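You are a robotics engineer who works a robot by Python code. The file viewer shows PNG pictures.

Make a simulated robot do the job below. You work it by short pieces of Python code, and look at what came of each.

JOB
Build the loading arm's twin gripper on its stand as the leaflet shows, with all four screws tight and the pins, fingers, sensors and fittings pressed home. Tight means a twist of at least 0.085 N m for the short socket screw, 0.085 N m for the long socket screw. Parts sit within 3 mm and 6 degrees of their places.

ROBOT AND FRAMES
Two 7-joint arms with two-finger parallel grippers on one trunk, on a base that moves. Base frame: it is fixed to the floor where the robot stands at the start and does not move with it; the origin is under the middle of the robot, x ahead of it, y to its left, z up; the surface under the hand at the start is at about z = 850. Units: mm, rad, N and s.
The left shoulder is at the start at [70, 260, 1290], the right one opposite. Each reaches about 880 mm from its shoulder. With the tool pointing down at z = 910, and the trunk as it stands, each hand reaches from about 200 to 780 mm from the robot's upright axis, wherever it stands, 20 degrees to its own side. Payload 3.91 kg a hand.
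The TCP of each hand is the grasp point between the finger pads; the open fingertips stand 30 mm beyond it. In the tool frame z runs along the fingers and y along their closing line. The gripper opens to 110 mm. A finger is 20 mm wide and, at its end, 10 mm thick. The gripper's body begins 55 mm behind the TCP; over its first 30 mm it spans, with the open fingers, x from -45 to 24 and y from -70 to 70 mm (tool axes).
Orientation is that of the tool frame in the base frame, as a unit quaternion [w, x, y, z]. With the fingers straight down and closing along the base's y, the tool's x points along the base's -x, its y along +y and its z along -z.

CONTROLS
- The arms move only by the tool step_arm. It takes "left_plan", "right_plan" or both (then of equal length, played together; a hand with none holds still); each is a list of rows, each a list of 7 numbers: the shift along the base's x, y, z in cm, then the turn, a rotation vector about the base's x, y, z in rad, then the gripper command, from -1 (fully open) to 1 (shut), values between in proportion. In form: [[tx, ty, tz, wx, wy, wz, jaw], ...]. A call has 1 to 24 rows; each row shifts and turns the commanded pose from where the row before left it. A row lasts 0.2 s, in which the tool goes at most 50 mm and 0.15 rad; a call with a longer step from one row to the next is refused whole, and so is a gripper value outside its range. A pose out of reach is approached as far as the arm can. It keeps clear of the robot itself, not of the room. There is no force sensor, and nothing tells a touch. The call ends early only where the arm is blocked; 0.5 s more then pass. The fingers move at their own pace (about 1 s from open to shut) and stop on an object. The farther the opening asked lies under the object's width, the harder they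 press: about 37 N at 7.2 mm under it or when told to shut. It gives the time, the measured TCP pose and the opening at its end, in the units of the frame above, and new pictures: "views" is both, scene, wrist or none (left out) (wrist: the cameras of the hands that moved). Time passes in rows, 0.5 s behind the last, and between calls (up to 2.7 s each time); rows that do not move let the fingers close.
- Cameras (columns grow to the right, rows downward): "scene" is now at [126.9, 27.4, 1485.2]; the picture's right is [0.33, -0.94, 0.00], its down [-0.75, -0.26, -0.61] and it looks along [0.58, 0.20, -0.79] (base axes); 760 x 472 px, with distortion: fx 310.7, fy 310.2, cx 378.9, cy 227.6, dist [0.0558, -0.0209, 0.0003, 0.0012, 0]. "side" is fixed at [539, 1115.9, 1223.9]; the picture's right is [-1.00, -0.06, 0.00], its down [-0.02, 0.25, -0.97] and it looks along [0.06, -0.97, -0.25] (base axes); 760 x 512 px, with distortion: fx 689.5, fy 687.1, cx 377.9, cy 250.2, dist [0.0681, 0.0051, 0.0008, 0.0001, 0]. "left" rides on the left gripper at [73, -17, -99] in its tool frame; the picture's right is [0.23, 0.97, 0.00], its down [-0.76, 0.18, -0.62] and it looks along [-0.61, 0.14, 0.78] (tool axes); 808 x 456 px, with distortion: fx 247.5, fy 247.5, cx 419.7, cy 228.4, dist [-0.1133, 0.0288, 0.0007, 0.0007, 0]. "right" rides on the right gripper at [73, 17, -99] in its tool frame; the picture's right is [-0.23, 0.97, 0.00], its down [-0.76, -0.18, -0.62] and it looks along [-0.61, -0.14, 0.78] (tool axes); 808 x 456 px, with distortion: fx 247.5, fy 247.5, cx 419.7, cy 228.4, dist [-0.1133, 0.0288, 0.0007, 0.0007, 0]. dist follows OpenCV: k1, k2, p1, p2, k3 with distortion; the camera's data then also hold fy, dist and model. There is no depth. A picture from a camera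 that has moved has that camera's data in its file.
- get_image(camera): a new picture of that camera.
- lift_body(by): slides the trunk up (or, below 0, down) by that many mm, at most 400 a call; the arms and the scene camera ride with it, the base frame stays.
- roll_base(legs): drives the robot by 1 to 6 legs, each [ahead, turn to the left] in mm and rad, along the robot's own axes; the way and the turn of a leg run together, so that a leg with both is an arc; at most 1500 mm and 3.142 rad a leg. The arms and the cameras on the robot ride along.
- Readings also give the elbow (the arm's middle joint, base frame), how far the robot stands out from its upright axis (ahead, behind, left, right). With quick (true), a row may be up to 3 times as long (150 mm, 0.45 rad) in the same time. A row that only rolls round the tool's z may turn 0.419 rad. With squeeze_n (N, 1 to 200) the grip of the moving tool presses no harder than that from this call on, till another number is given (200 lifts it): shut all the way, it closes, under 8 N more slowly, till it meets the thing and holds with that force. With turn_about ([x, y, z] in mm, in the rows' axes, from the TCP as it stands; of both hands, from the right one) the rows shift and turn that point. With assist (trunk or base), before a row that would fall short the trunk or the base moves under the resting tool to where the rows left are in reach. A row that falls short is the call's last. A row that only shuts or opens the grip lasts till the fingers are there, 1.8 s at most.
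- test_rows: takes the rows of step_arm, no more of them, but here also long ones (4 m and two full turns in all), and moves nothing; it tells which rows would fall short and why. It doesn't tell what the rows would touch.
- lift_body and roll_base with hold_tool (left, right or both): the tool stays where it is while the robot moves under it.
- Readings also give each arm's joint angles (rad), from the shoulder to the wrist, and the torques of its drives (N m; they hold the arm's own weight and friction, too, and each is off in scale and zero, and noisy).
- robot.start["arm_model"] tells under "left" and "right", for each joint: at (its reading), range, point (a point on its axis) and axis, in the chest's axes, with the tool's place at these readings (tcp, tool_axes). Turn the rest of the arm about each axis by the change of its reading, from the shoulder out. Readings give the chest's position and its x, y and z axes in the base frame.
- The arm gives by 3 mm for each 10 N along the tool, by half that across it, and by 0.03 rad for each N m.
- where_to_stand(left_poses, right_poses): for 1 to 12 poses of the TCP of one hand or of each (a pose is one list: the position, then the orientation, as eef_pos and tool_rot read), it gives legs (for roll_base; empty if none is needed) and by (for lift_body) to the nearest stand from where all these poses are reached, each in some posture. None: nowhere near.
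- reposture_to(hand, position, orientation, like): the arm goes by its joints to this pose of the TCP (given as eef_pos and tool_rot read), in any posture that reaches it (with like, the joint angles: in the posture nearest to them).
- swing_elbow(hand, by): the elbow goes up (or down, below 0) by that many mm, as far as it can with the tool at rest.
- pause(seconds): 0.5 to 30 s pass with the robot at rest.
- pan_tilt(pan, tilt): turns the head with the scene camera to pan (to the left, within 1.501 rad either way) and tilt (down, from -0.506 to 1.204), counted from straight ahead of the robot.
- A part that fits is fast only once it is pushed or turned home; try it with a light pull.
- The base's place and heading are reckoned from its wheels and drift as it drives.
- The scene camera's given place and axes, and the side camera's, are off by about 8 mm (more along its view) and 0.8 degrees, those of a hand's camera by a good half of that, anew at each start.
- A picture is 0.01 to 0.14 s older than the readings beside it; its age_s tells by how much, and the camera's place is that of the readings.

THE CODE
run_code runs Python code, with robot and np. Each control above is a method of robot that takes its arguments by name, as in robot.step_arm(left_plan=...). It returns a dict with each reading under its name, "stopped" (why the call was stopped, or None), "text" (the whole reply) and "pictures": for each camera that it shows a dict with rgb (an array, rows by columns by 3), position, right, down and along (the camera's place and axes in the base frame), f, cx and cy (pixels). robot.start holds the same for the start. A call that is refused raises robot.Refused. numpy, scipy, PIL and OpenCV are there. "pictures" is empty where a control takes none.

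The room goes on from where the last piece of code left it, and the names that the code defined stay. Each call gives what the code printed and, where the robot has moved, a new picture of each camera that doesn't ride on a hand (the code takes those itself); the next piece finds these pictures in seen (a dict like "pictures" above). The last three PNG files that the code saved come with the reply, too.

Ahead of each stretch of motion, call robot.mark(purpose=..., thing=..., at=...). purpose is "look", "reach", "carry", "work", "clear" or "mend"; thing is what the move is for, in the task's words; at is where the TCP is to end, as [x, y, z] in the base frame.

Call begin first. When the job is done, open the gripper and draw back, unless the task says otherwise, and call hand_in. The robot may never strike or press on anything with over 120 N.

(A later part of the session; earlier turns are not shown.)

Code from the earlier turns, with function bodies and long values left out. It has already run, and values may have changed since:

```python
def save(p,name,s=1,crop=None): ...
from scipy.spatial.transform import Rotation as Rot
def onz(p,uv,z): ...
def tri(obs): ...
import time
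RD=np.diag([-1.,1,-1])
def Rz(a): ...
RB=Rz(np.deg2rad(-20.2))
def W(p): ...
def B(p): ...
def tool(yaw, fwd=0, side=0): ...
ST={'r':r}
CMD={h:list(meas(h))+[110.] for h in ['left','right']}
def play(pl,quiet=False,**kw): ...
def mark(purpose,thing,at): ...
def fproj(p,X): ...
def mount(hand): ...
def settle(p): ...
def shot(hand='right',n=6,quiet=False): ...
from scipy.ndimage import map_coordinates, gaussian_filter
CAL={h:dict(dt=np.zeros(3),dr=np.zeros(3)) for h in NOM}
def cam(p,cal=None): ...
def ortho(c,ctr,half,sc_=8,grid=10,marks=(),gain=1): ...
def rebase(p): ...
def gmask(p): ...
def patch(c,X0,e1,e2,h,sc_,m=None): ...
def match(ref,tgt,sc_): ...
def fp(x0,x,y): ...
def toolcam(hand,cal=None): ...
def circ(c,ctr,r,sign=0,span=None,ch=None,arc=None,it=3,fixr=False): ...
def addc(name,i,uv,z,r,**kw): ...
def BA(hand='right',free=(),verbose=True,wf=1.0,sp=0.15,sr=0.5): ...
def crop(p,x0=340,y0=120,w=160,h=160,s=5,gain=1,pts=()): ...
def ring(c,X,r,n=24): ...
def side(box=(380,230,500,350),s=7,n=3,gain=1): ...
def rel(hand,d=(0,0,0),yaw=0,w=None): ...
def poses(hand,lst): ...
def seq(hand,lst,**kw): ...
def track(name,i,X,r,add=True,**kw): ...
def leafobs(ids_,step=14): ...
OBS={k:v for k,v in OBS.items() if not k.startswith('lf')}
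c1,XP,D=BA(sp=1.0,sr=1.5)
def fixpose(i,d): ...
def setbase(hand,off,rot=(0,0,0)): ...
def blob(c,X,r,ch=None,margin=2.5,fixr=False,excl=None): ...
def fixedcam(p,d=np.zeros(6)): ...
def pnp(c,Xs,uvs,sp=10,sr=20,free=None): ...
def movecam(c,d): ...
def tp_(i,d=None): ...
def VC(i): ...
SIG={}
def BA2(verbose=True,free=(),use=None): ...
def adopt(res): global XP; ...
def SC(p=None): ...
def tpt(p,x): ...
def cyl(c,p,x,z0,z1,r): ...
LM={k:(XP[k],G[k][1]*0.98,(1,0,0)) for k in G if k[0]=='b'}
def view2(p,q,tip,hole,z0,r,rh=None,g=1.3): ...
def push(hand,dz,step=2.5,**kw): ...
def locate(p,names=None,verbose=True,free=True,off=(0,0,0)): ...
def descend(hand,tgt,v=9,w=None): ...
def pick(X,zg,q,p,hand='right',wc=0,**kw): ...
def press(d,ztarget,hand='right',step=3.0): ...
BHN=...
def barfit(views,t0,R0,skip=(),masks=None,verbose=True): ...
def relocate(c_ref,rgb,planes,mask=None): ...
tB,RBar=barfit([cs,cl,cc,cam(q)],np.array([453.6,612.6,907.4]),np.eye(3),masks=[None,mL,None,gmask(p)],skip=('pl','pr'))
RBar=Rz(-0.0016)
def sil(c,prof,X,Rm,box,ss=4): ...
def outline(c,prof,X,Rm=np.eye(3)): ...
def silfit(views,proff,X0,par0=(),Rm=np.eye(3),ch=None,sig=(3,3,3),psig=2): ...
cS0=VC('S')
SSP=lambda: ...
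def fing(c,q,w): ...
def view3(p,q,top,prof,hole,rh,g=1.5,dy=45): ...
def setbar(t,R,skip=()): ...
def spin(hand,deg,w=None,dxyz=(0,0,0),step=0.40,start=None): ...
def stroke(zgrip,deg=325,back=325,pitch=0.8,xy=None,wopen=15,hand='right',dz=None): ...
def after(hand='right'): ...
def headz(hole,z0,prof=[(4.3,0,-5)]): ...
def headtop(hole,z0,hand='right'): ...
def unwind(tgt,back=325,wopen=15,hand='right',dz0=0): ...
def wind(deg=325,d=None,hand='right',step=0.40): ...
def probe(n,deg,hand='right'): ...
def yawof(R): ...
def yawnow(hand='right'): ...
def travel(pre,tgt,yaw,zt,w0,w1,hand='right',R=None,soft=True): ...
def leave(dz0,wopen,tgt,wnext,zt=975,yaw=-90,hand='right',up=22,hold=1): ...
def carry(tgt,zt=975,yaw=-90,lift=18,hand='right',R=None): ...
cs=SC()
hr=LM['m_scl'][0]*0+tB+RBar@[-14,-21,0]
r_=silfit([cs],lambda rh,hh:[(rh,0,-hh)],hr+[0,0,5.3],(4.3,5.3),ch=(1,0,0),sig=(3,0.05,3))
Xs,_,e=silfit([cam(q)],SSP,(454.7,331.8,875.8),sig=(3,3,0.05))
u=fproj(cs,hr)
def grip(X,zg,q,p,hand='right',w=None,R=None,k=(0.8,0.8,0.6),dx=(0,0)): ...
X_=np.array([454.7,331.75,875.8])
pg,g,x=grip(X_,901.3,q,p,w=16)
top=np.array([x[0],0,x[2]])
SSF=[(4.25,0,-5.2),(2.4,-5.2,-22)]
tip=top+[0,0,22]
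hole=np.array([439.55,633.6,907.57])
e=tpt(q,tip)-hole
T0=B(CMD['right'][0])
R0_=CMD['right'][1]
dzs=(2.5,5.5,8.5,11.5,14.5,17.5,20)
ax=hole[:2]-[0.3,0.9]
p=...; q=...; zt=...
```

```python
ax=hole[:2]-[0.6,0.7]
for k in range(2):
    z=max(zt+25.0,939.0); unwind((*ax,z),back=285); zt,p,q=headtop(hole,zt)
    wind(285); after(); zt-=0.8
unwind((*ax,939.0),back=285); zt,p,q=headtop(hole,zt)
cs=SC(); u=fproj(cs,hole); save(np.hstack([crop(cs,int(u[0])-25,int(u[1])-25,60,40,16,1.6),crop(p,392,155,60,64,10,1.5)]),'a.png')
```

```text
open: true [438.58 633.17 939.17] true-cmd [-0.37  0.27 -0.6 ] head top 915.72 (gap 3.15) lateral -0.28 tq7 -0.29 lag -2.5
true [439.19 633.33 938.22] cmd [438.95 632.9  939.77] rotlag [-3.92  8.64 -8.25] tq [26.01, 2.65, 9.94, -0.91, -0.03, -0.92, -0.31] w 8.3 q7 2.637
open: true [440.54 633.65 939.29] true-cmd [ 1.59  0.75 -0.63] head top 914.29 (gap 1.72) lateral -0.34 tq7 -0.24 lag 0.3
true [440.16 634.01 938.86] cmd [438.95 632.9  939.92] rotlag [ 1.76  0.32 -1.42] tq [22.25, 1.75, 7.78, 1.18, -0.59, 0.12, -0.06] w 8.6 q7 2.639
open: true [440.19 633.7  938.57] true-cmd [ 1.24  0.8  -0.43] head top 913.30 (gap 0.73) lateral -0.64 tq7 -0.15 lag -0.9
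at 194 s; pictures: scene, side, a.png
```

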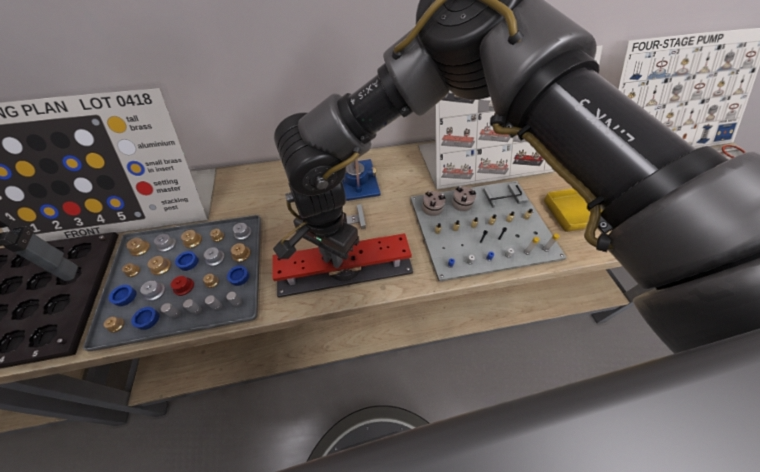

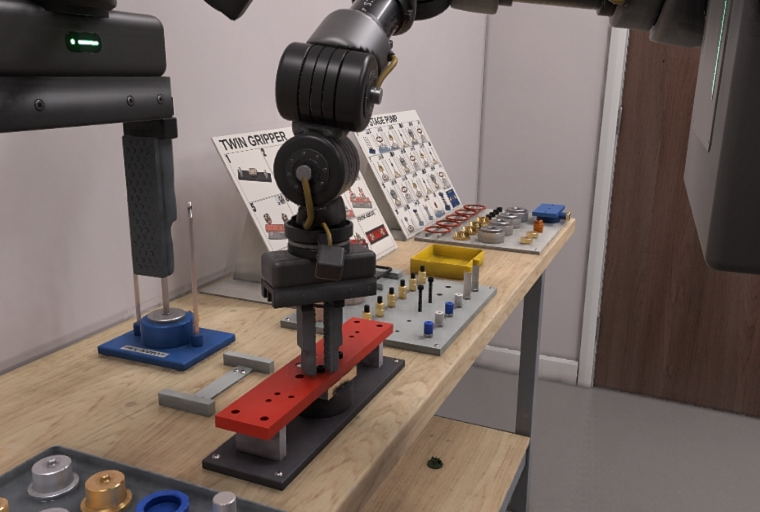

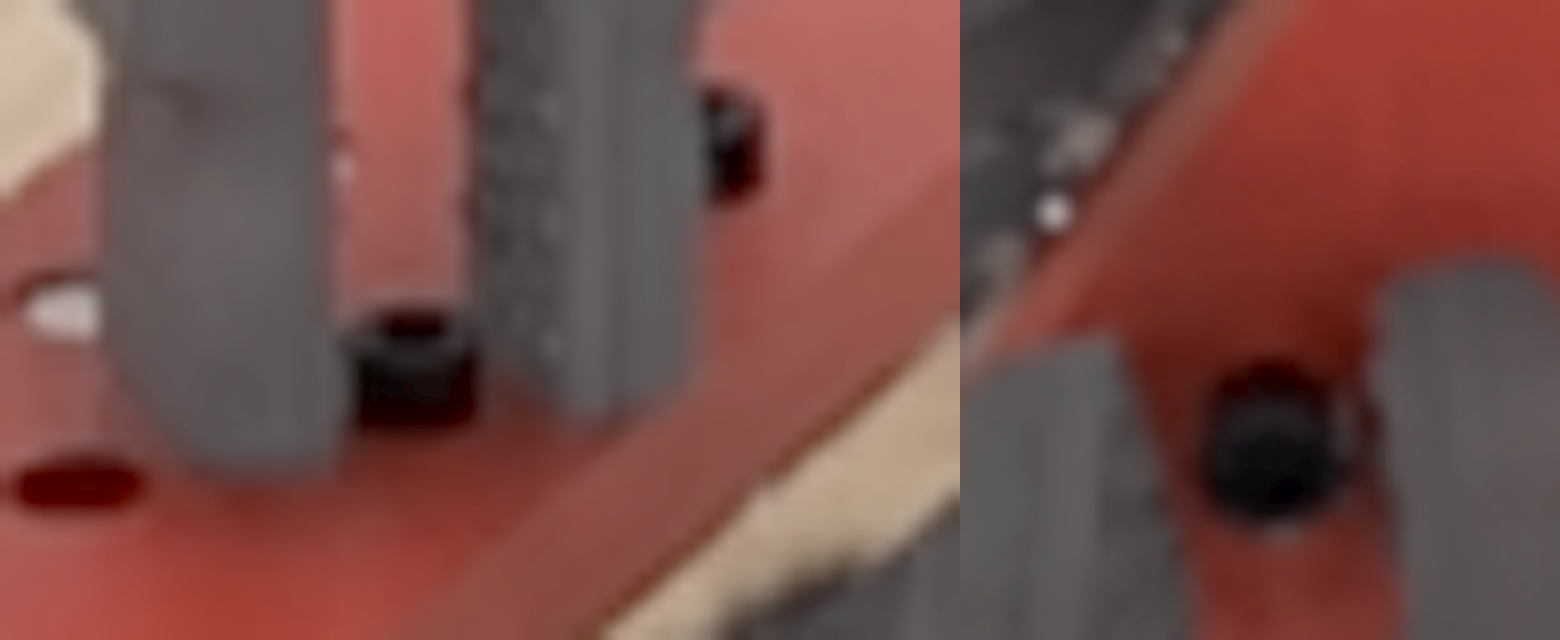

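```python
wind(150,d=(-0.3,0,0.4)); after()
probe(5,15)
```

```text
true [440.22 633.25 938.63] cmd [438.65 632.9  939.4 ] rotlag [-3.01 -1.15  0.47] tq [22.92, 0.89, 9.38, 0.51, 0.15, 0.13, -0.2] w 8.4 q7 0.297
   15 w 8.7 tq7 -0.01 lag 5.2 3.8
   30 w 8.7 tq7 -0.20 lag 0.3 -2.3
   45 w 8.7 tq7 -0.11 lag -2.7 -5.0
   60 w 7.8 tq7 -0.03 lag 1.1 1.0
   75 w 8.2 tq7 -0.10 lag 4.6 1.7
at 202 s; pictures: scene, side
```

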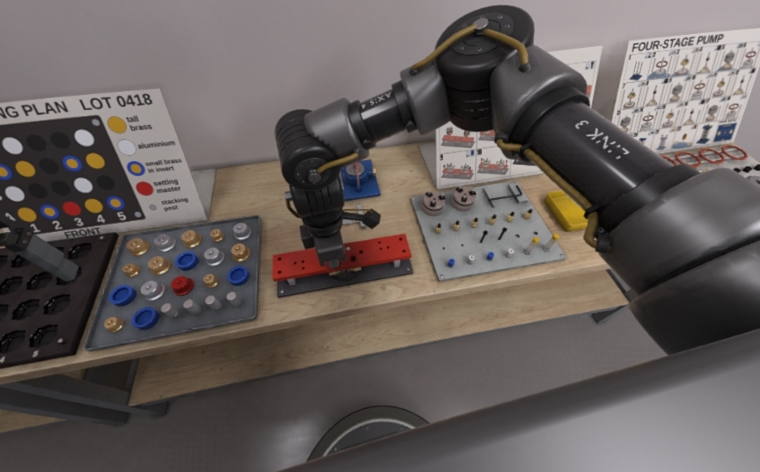

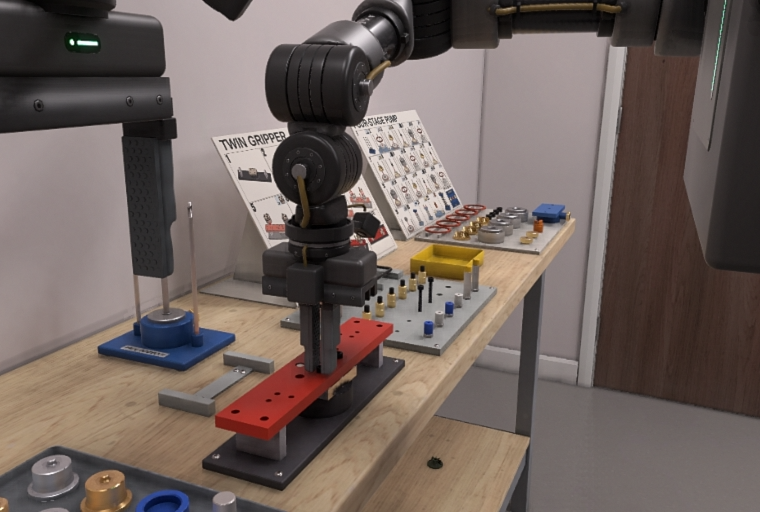

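```python
print(yawnow())
a=ortho(VC(46),(585,335,894),(45,80),8); b=ortho(VC(27),(585,335,894),(45,80),8)
save(np.vstack([a,b]),'a.png'); save(crop(cS0,295,260,90,70,14,1.2),'b.png')
```

```text
-266.0
at 202 s; pictures: a.png, b.png
```

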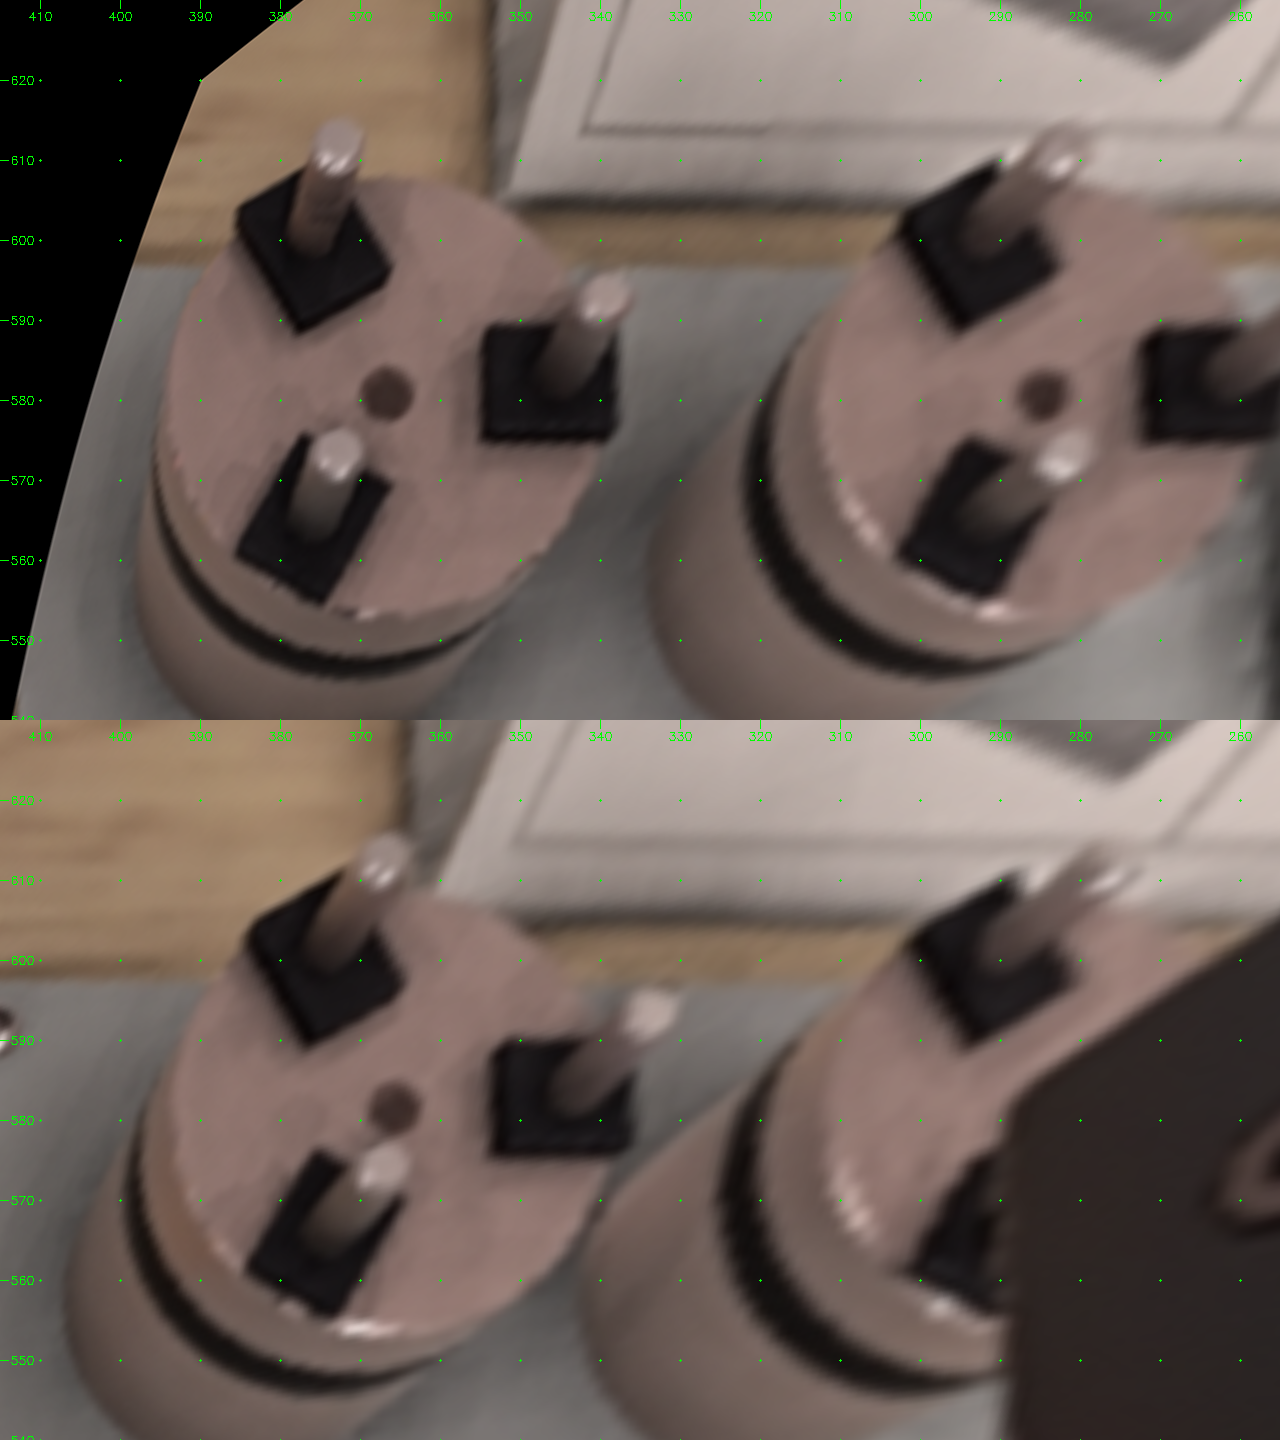

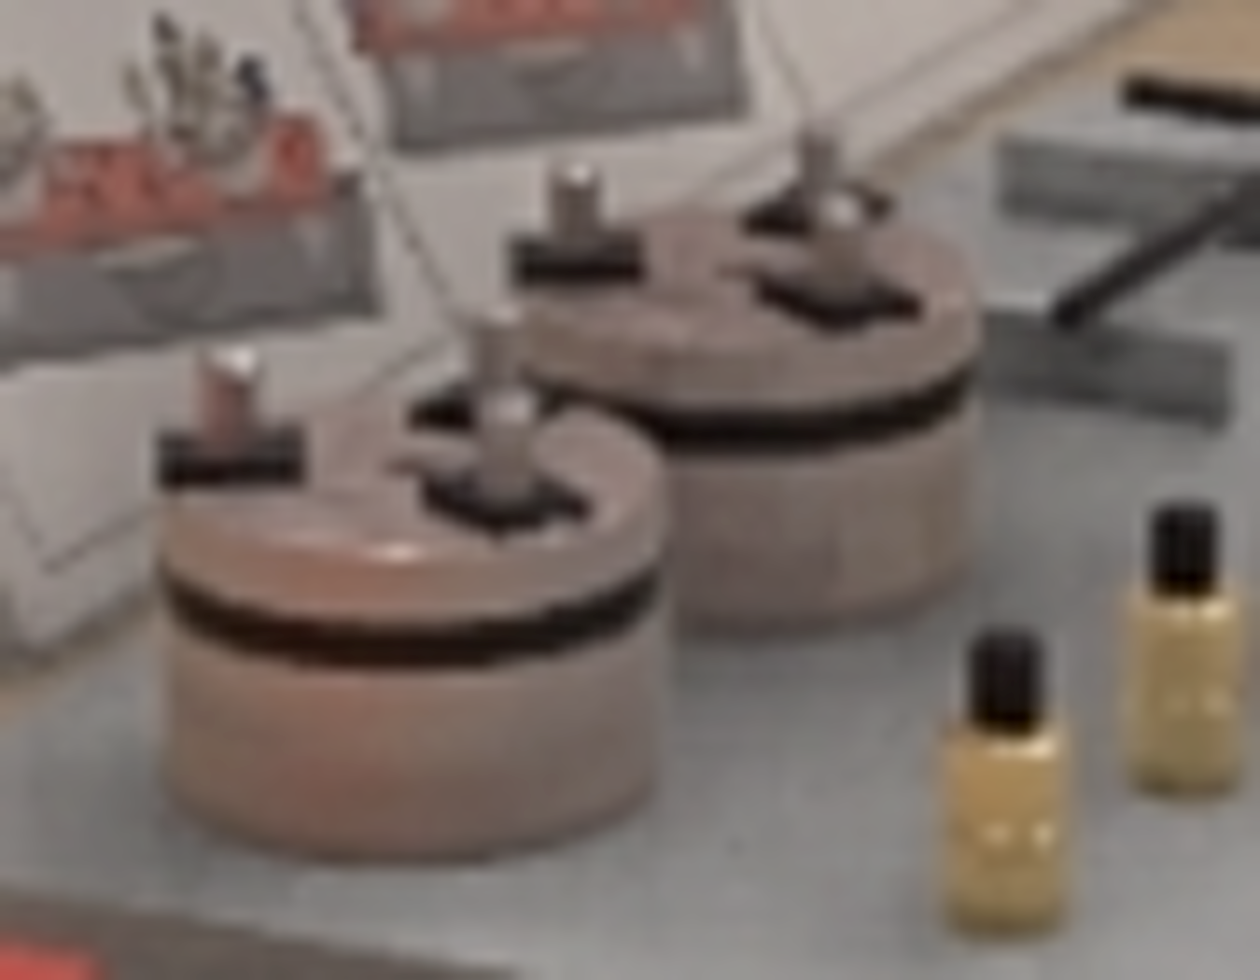

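```python
for i in (27,28,46,47):
    c=VC(i)
    for nm,X_ in [('ch1',(578.6,367.6,896.5)),('ch2',(578.6,285.6,896.5))]:
        if nm=='ch2' and i<30: continue
        b=blob(c,X_,3.2,ch=(1,0,0))
        if b and b[2]<0.2: OBS.setdefault(nm,{})[i]=fproj(c,b[0]); print(nm,i,b)
for nm in ('ch1','ch2'): print(tri([(VC(i),uv) for i,uv in OBS[nm].items()]))
setbase('right',(0.4,0.8,0))
mark('reach','first gripper body',(578.6,367.6,907))
leave(0,16,(578.4,367.6,952),72,zt=975,yaw=-270)
p=shot(); q=locate(p); save(p,'a.png',2); save(ortho(cam(q),(578,350,896.5),(40,60),8),'b.png')
```

```text
ch1 27 (array([579.13, 367.42, 896.5 ]), np.float64(3.0952904585587837), np.float64(0.10561167073641886))
ch1 28 (array([578.51, 367.45, 896.5 ]), np.float64(2.7848867293987403), np.float64(0.1822312646317871))
ch1 46 (array([578.5 , 367.52, 896.5 ]), np.float64(3.18093716938147), np.float64(0.05411743351683202))
ch2 46 (array([578.33, 287.06, 896.5 ]), np.float64(2.9860554944728936), np.float64(0.050436875628866694))
ch1 47 (array([578.76, 367.31, 896.5 ]), np.float64(3.2465535523555333), np.float64(0.08775438198999844))
ch2 47 (array([578.44, 286.62, 896.5 ]), np.float64(3.0358297034179764), np.float64(0.08105149524236675))
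(array([578.9 , 367.32, 896.32]), [array([-0.6,  0.1]), array([ 0.4, -0.1]), array([0.4, 0.2]), array([-0. , -0.2])])
(array([577.02, 288.45, 897.99]), [array([-0.1,  0.1]), array([ 0.2, -0.1])])
right B=[578.72 365.41 954.  ] err=[ 0.32 -2.19  2.  ] rot=[-4.43  0.65 -0.07] w=72.3 q=[ 1.68  0.46 -2.1   1.37 -1.12  0.19  0.98]
shot 63 right [578.8  365.02 953.41] err [ 0.4  -2.58  1.41] rot [-4.08 -0.35  0.96]
  true [578.63 365.71 952.83] true-cmd [ 0.23 -1.89  0.83] corr [-0.18  0.69 -0.58 -0.23  0.06  0.28] n 3 ['blue1', 'white1', 't_ss1'] rms 0.14
at 205 s; pictures: scene, side, a.png, b.png
```

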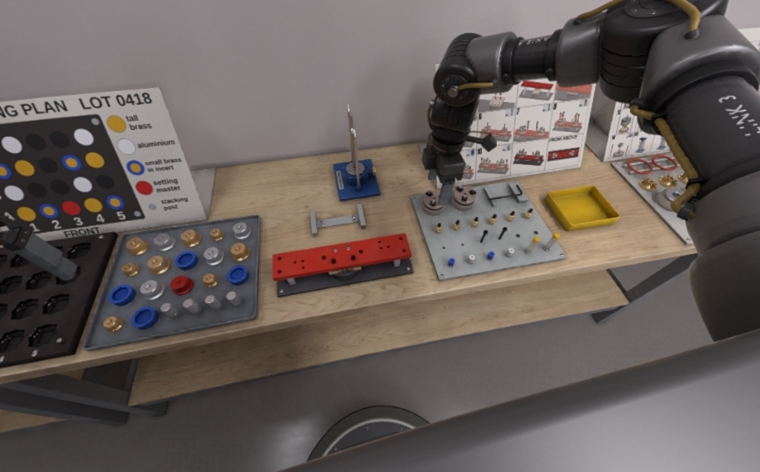

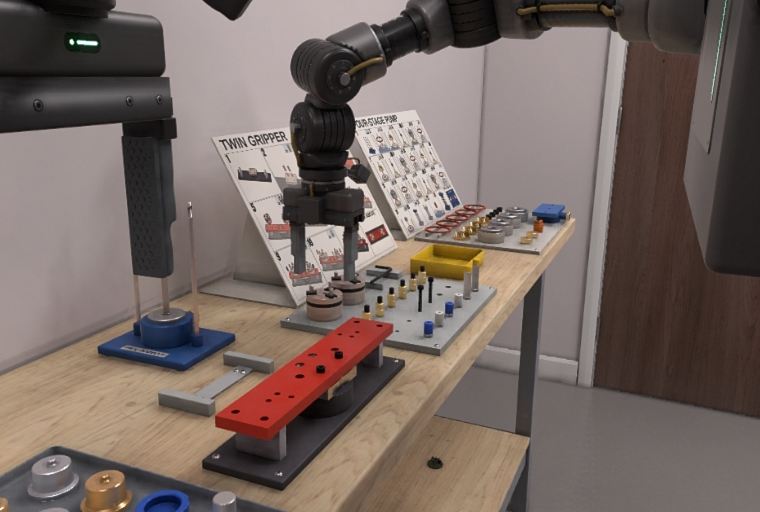

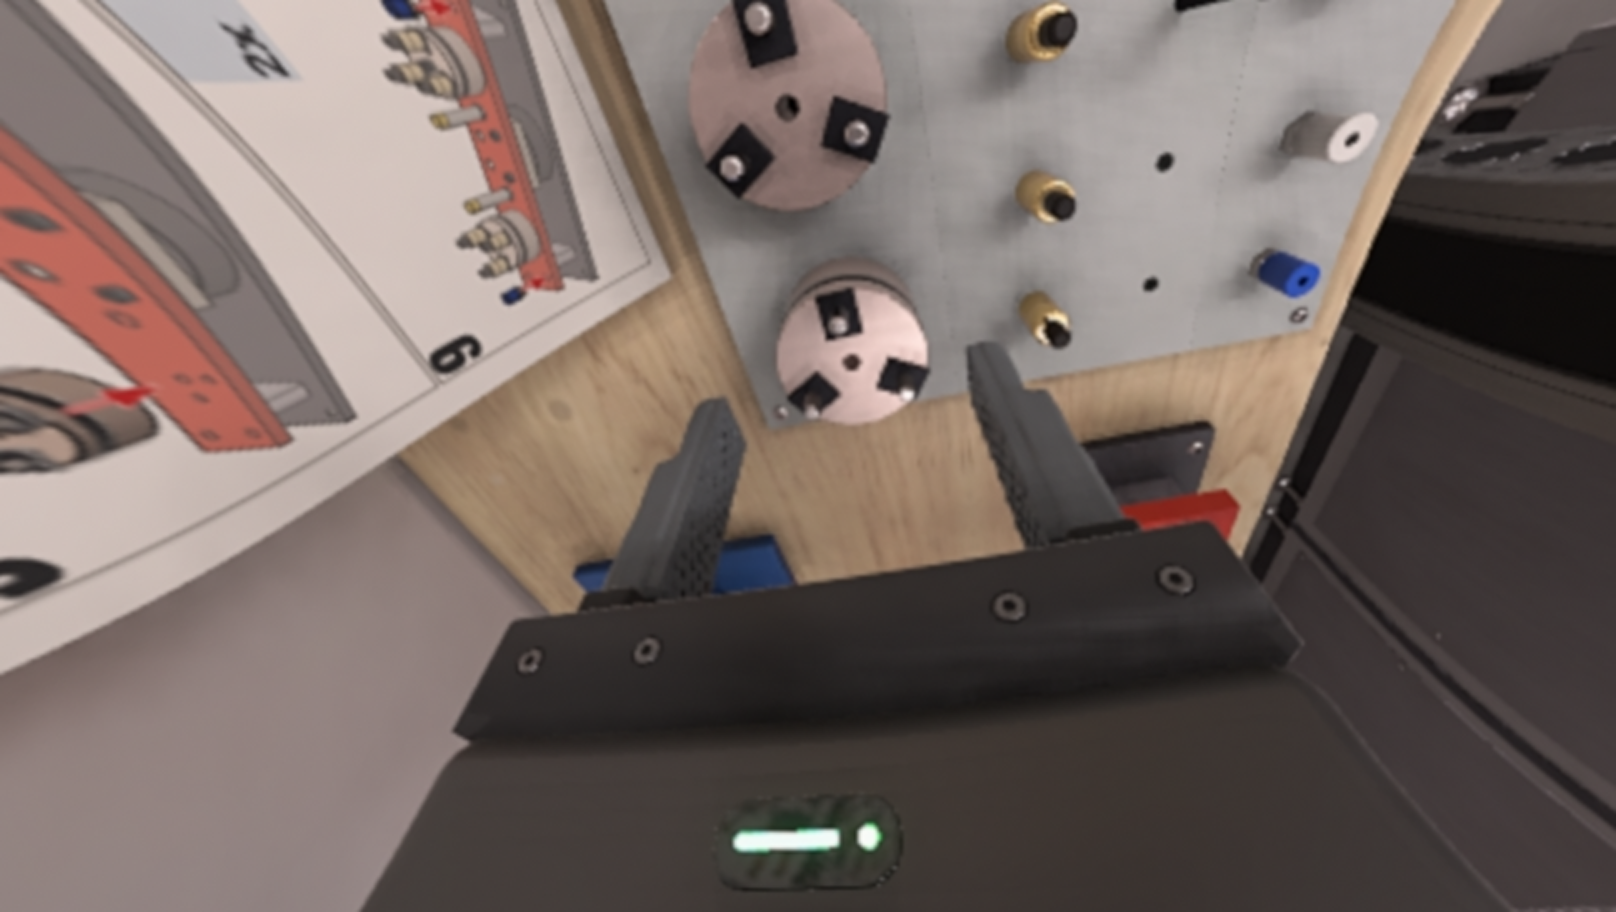

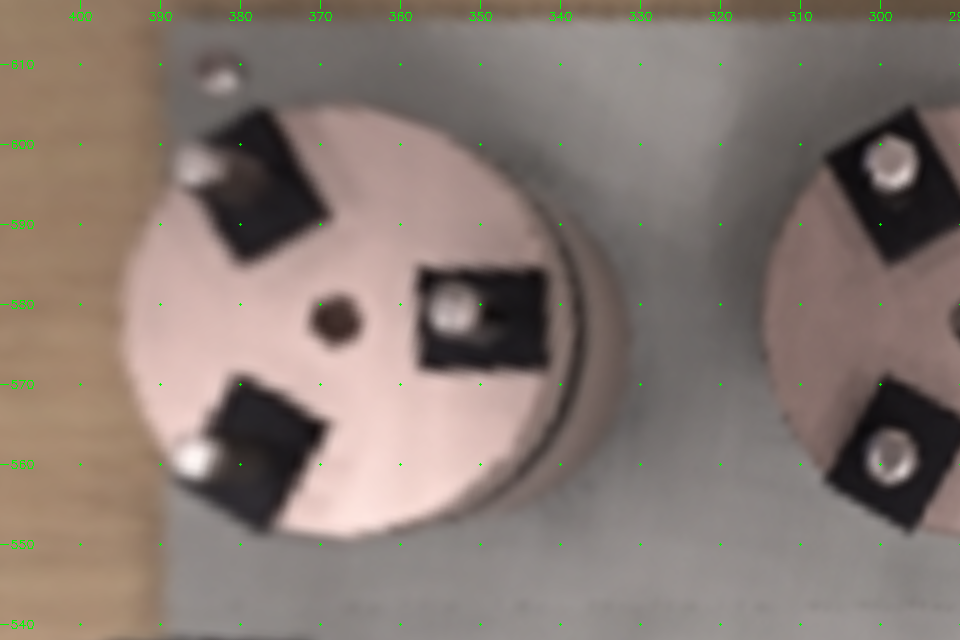

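```python
c=cam(q)
for nm,X_ in [('ch1',(578.1,367.8,897)),('ch2',(578.1,287.5,897))]:
    b=blob(c,X_,3.2,ch=(1,0,0)); OBS[nm][p['id']]=fproj(c,b[0]); print(b)
b=blob(c,(454.7,331.8,860.3),2.9); print(b)
for nm in ('ch1',): OBS[nm].pop(28,None)
cs=SC(); bs={}
for k in BHN:
    if k in('scl','scr','pl','pr','sr'): continue
    b=blob(cs,LM['m_'+k][0],BHN[k][2],ch=(1,0,0),margin=2)
    if b and b[2]<0.12: OBS.setdefault('m_'+k,{})['S']=fproj(cs,b[0])
for k in OBS:
    if k.startswith('m_'):
        for i in OBS[k]:
            if i!='S': SIG[(k,i)]=0.3
t0=time.time(); res=BA2(verbose=False); print(time.time()-t0,res[0]['right'],CAL['right']); res2=BA2(free=('f','c'),verbose=False); print(res2[0]['right'])
for k,v in res[1].items():
    if k[:2] in('m_','ch','t_','wh','bl','ls'): print(k,v,res2[1][k]-v,(v-LM[k][0]) if k in LM else '',len(OBS[k]))
```

```text
(array([577.8 , 367.74, 897.  ]), np.float64(3.06886841857719), np.float64(0.03843465868943311))
(array([577.62, 287.92, 897.  ]), np.float64(3.1670955780993513), np.float64(0.13262543346516967))
(array([454.56, 331.83, 860.3 ]), np.float64(2.9316804086900796), np.float64(0.02309316223211251))
4.369257688522339 {'dt': array([ 6.4 ,  0.18, -1.34]), 'dr': array([ 0.01, -0.01,  0.01])} {'dt': array([ 6.35,  0.04, -1.57]), 'dr': array([ 0.01, -0.  ,  0.01])}
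{'dt': array([ 6.45, -0.05, -1.32]), 'dr': array([ 0.01, -0.01,  0.01]), 'fs': np.float64(1.0001487288742248), 'dcx': np.float64(-0.4786839266436708), 'dcy': np.float64(0.007693183846393103)}
white2 [407.18 239.44 881.18] [-0.    0.08  0.02] [ 0.06 -0.07  0.17] 10
blue2 [407.33 285.56 881.35] [-0.02  0.09  0.06] [ 0.06 -0.12  0.1 ] 7
ls2 [454.56 239.52 901.4 ] [-0.05  0.09  0.  ] [-0.   -0.09 -0.04] 8
t_pin1 [454.93 194.48 865.29] [0.03 0.1  0.11] [0.58 0.78 4.99] 2
blue1 [407.79 377.68 881.86] [-0.03 -0.02  0.  ] [ 0.49 -0.02  0.66] 18
m_sl [453.39 653.08 907.62] [-0.03 -0.    0.01] [-0.46  0.22  0.05] 20
m_scl [439.36 633.98 907.79] [-0.02 -0.   -0.  ]  15
m_pl [468.23 626.93 907.75] [-0.03  0.02  0.02] [-0.57  0.1   0.17] 11
m_pr [468.31 598.92 907.66] [-0.01  0.04  0.01] [-0.45  0.08  0.08] 19
m_ln [437.15 744.89 907.94] [-0.03 -0.08  0.02] [-0.85  0.01  0.36] 27
m_cl_a [453.32 713.02 907.84] [-0.04 -0.04  0.03] [-0.63 -0.04  0.26] 30
m_cl [453.34 696.99 907.81] [-0.04 -0.03  0.02] [-0.58  0.12  0.23] 30
m_cl_b [437.27 696.98 907.85] [-0.03 -0.03  0.02] [-0.65  0.1   0.27] 29
m_cr_b [469.33 528.84 907.8 ] [-0.02  0.05 -0.01] [-0.32  0.    0.22] 18
m_cr [453.32 528.78 907.72] [-0.02  0.05  0.01] [-0.33 -0.08  0.14] 22
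m_cr_a [453.3  512.88 907.82] [-0.02  0.05  0.01] [-0.32  0.22  0.25] 22
m_rf [469.28 480.83 907.79] [-0.03  0.08  0.  ] [-0.3  -0.01  0.21] 22
m_rn [437.3  480.9  907.77] [-0.02  0.06  0.03] [-0.28  0.02  0.2 ] 22
m_lf [469.21 745.03 907.88] [-0.04 -0.07  0.03] [-0.78  0.2   0.3 ] 15
m_sr [453.61 572.72 907.14] [-0.02  0.03  0.01] [-0.11 -0.14 -0.44] 10
white1 [407.66 331.72 881.66] [-0.02 -0.   -0.04] [0.41 0.02 0.56] 4
t_ss1 [454.76 377.8  860.91] [-0.05 -0.03  0.03] [ 0.06 -0.    0.61] 9
ch1 [577.71 367.79 897.42] [-0.1  -0.07 -0.08]  4
ch2 [577.47 288.02 897.56] [-0.04 -0.07 -0.06]  3
at 205 s; pictures: none, as the robot has not moved
```

```python
OBS.pop('t_pin1'); res=BA2(verbose=False); adopt(res)
tB=np.array([453.3,612.9,907.8]); RBar=Rz(0.0002); setbar(tB,RBar,skip=('scl','scr'))
for k in ('white2','blue2','ls2','blue1','white1','t_ss1'): LM[k]=(XP[k],)+LM[k][1:]
LM['t_ss2']=(np.array([454.7,331.8,860.8]),2.9,None); LM['t_pin1']=(np.array([454.45,193.8,860.6]),4.9,None); LM['t_pin2']=(np.array([454.4,147.8,860.6]),4.9,None)
LM['ch2']=(XP['ch2'],3.1,(1,0,0))
q=locate(p); X_=XP['ch1'].copy()
pg,g,x=grip(X_,907.5,q,p,w=68)
b=blob(cam(g),X_,3.1,ch=(1,0,0)); print(b,(b[0]-g['Tb'])@g['Rb'])
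mark('carry','first gripper body',(453.3,696.9,954))
seq('right',[rel('right',(0,0,dz)) for dz in (4,10,18,28,40)],quiet=True)
p=shot(); q=locate(p); cs=SC()
save(np.hstack([crop(cs,290,255,80,80,10,1.4),crop(p,340,90,160,160,5,1.2)]),'a.png'); save(ortho(cam(q),(578,360,860.8),(40,50),8),'b.png')
```

```text
true [578.44 365.64 953.07] true-cmd [ 0.04 -1.96  1.07] corr [-0.36  0.62 -0.34 -0.15  0.25  0.12] n 4 ['blue1', 'white1', 't_ss1', 't_ss2'] rms 0.08
  true [577.4  369.08 907.39] true-cmd [-0.26 -0.26  0.53] corr [ 0.85 -0.2   0.4   0.13 -0.16  0.02] n 4 ['blue1', 't_ss1', 't_ss2', 'ch2'] rms 0.10
  part in tool [ 1.27 -0.31  9.95] w 53.7
(array([577.26, 367.43, 897.44]), np.float64(3.1317549074364828), np.float64(0.050417558805924904)) [1.62 0.13 9.95]
shot 65 right [577.11 368.66 946.46] err [-0.55 -0.68 -0.4 ] rot [-3.13  0.61  0.51]
  true [576.75 369.29 946.55] true-cmd [-0.91 -0.05 -0.31] corr [-0.36  0.63  0.09  0.29 -0.07  0.08] n 4 ['blue1', 'white1', 't_ss1', 't_ss2'] rms 0.13
at 210 s; pictures: scene, side, a.png, b.png
```

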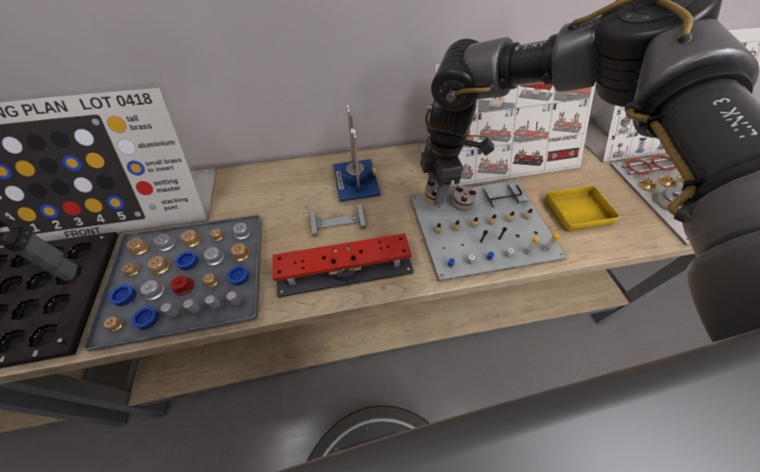

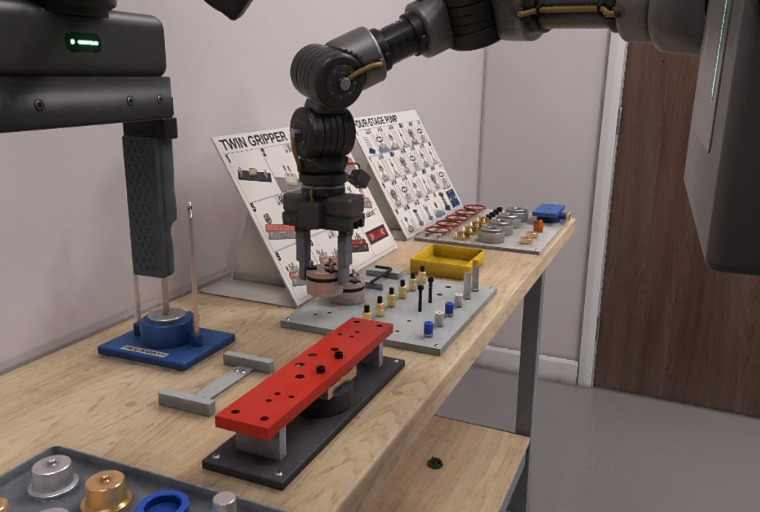

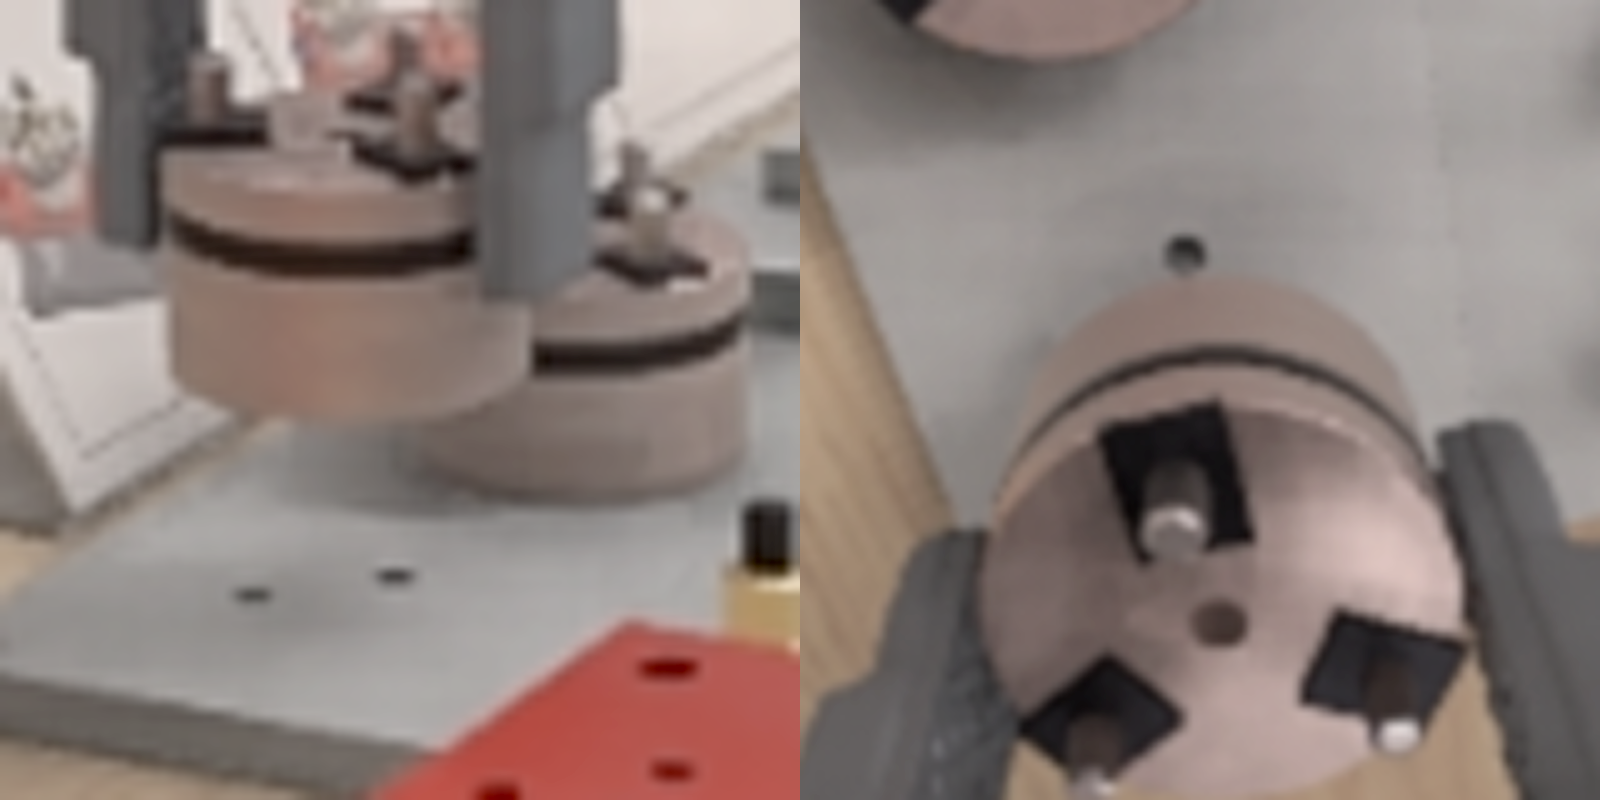

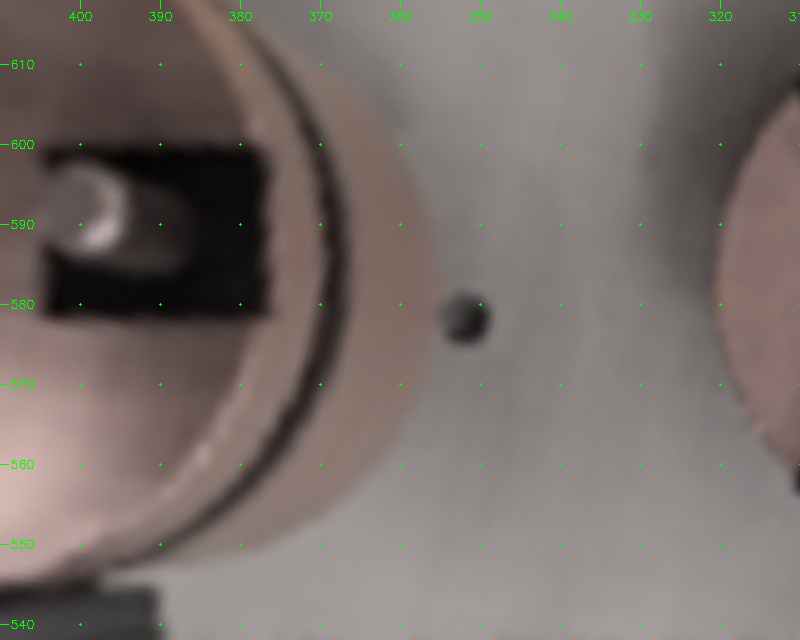

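```python
print('tray dowel holes',[blob(cs,onz(cs,u,860.8),2.9)[0] for u in [(314.7,314),(329,312.2)]])
def chuckfit(c,X0,yaw0,verbose=True):
    """centre hole and turn of a body from its jaw blocks"""
    b=blob(c,X0,3.1,ch=(1,0,0)); X_=b[0]; img=c['rgb'][...,0].astype(float); errs=[]
    for j in range(3):
        a=np.deg2rad(yaw0+120*j); er=np.array([np.cos(a),np.sin(a),0]); et=np.array([-er[1],er[0],0]); view=(X_+20*er-c['position']); mids=[]
        for rr in (13.5,15,24,25.5):
            ed=[]
            for s in (1,-1):
                z=3.0 if s*(view@et)>0 else 0.0
                ts=s*np.arange(3.8,9,0.05); P_=X_+rr*er+ts[:,None]*et+[0,0,z]; uv=fproj(c,P_); pr=map_coordinates(img,[uv[:,1],uv[:,0]],order=3); gr=np.gradient(gaussian_filter(pr,4)); k=gr.argmax(); ed.append((ts[k],gr[k]))
            if min(ed[0][1],ed[1][1])>0.8 and abs(ed[0][0]-ed[1][0]-12)<1.2: mids.append((ed[0][0]+ed[1][0])/2/rr)
        errs.append(np.degrees(np.median(mids)) if mids else np.nan)
    if verbose: print('  body',X_,'r %.2f'%b[1],'jaw turn',np.round(errs,1))
    return X_,np.nanmean(errs)
Xc,dy=chuckfit(cam(q),tpt(q,(1.5,0,9.95)),270); top=(Xc-q['Tb'])@q['Rb']; print(top,dy)
chuckfit(VC(63),XP['ch1'],270); chuckfit(VC(63),XP['ch2'],270)
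hole=LM['m_cl'][0]
carry((hole[0],hole[1]-top[0],hole[2]+top[2]+36.5+6+5),zt=978,yaw=-90,lift=0.1) if False else None
travel([],(hole[0],hole[1]-top[0]-0.3,hole[2]+top[2]+36.5+6+5),-90,982,0,0)
p=shot(); q=locate(p,names=[k for k in LM if k not in('m_cl','m_cl_a','m_cl_b')]); Xc,dy=chuckfit(cam(q),tpt(q,top),90); print('off',Xc-hole,dy)
cs=SC(); u=fproj(cs,hole); CHP=[(27,0,-36.5)]
save(np.hstack([crop(cs,int(u[0])-45,int(u[1])-75,90,100,8,1.3,outline(cs,CHP,Xc)),crop(p,300,30,240,266,3,1.2)]),'a.png')
```

```text
tray dowel holes [array([592.99, 368.28, 860.8 ]), array([577.24, 352.09, 860.8 ])]
  body [576.65 367.66 936.6 ] r 3.15 jaw turn [ 0.2 -0.2  0.2]
[1.6  0.1  9.95] 0.0704234617471979
  body [577.6  367.68 897.44] r 3.07 jaw turn [-0.7 -0.4  0.7]
  body [577.33 287.99 897.59] r 3.16 jaw turn [ 0.5 -0.1 -0.4]
right B=[454.79 695.3  966.4 ] err=[1.5  0.3  1.15] rot=[1.14 1.64 1.57] w=53.7 q=[ 1.76 -0.23 -2.13  1.43 -1.    0.26 -1.41]
shot 66 right [452.71 695.03 965.67] err [-0.57  0.04  0.42] rot [0.9  2.27 0.86]
  true [452.94 695.   966.07] true-cmd [-0.34  0.01  0.82] corr [ 0.23 -0.03  0.39  0.09  0.09  1.46] n 3 ['m_lf', 'm_ln', 'm_pr'] rms 0.06
  body [452.94 696.62 956.12] r 3.11 jaw turn [-0.1  0.3  0.2]
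off [-0.34 -0.28 48.32] 0.13763521835193676
Traceback (most recent call last):
  File "code69", line 23, in <module>
    save(np.hstack([crop(cs,int(u[0])-45,int(u[1])-75,90,100,8,1.3,outline(cs,CHP,Xc)),crop(p,300,30,240,266,3,1.2)]),'a.png')
         ~~~~~~~~~^^^^^^^^^^^^^^^^^^^^^^^^^^^^^^^^^^^^^^^^^^^^^^^^^^^^^^^^^^^^^^^^^^^^^^^^^^^^^^^^^^^^^^^^^^^^^^^^^^^
ValueError: all the input array dimensions except for the concatenation axis must match exactly, but along dimension 0, the array at index 0 has size 800 and the array at index 1 has size 798
at 216 s; pictures: scene, side
```

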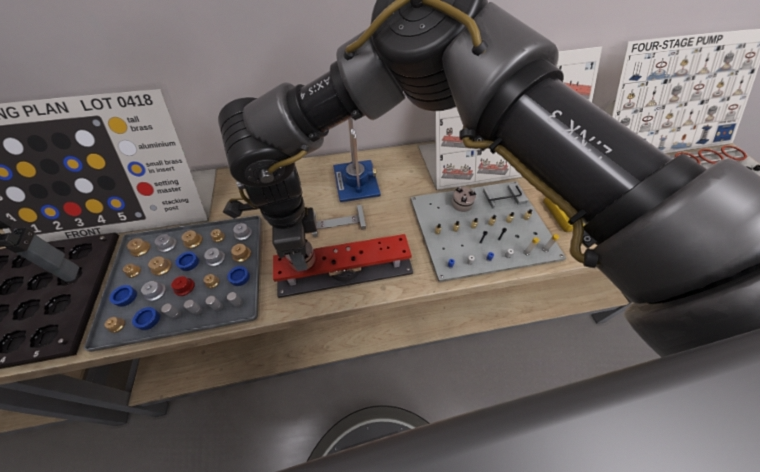

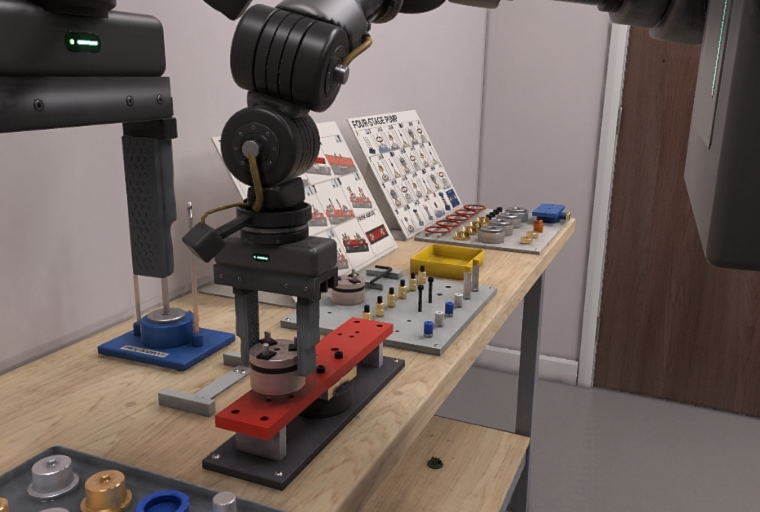

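```python
def hcat(*ims):
    H=max(i.shape[0] for i in ims); return np.hstack([np.pad(i,((0,H-i.shape[0]),(0,0),(0,0))) for i in ims])
e=Xc-hole; T0=B(CMD['right'][0])
mark('carry','first gripper body',(453.3,695.3,954))
seq('right',[(T0+[-e[0],-e[1],-dz],None,None) for dz in (2.5,5,7.5,10,13,16)],quiet=True)
p=shot(); q=locate(p,names=[k for k in LM if k not in('m_cl','m_cl_a','m_cl_b')],free=False); Xc,dy=chuckfit(cam(q),tpt(q,top),90); print('off',Xc-hole,dy,ST['r']['right_joint torques'])
cs=SC(); u=fproj(cs,hole)
save(hcat(crop(cs,int(u[0])-45,int(u[1])-65,90,90,9,1.3,[ring(cs,hole,27,30)]),crop(p,300,30,240,266,3,1.2)),'a.png')
```

```text
shot 67 right [453.23 694.53 954.97] err [-0.39 -0.74  5.71] rot [ 4.36 -1.    2.32]
  true [453.16 695.07 954.61] true-cmd [-0.46 -0.21  5.36] corr [-0.07  0.53 -0.35  0.63  0.16  1.06] n 3 ['m_lf', 'm_ln', 'm_pl'] rms 0.08
  body [453.21 696.72 944.67] r 3.11 jaw turn [0.1 0.2 0. ]
off [-0.08 -0.18 36.87] 0.08841941282883042 [18.48, 2.46, 4.99, -0.09, -0.54, -0.03, -0.23]
at 218 s; pictures: scene, side, a.png
```

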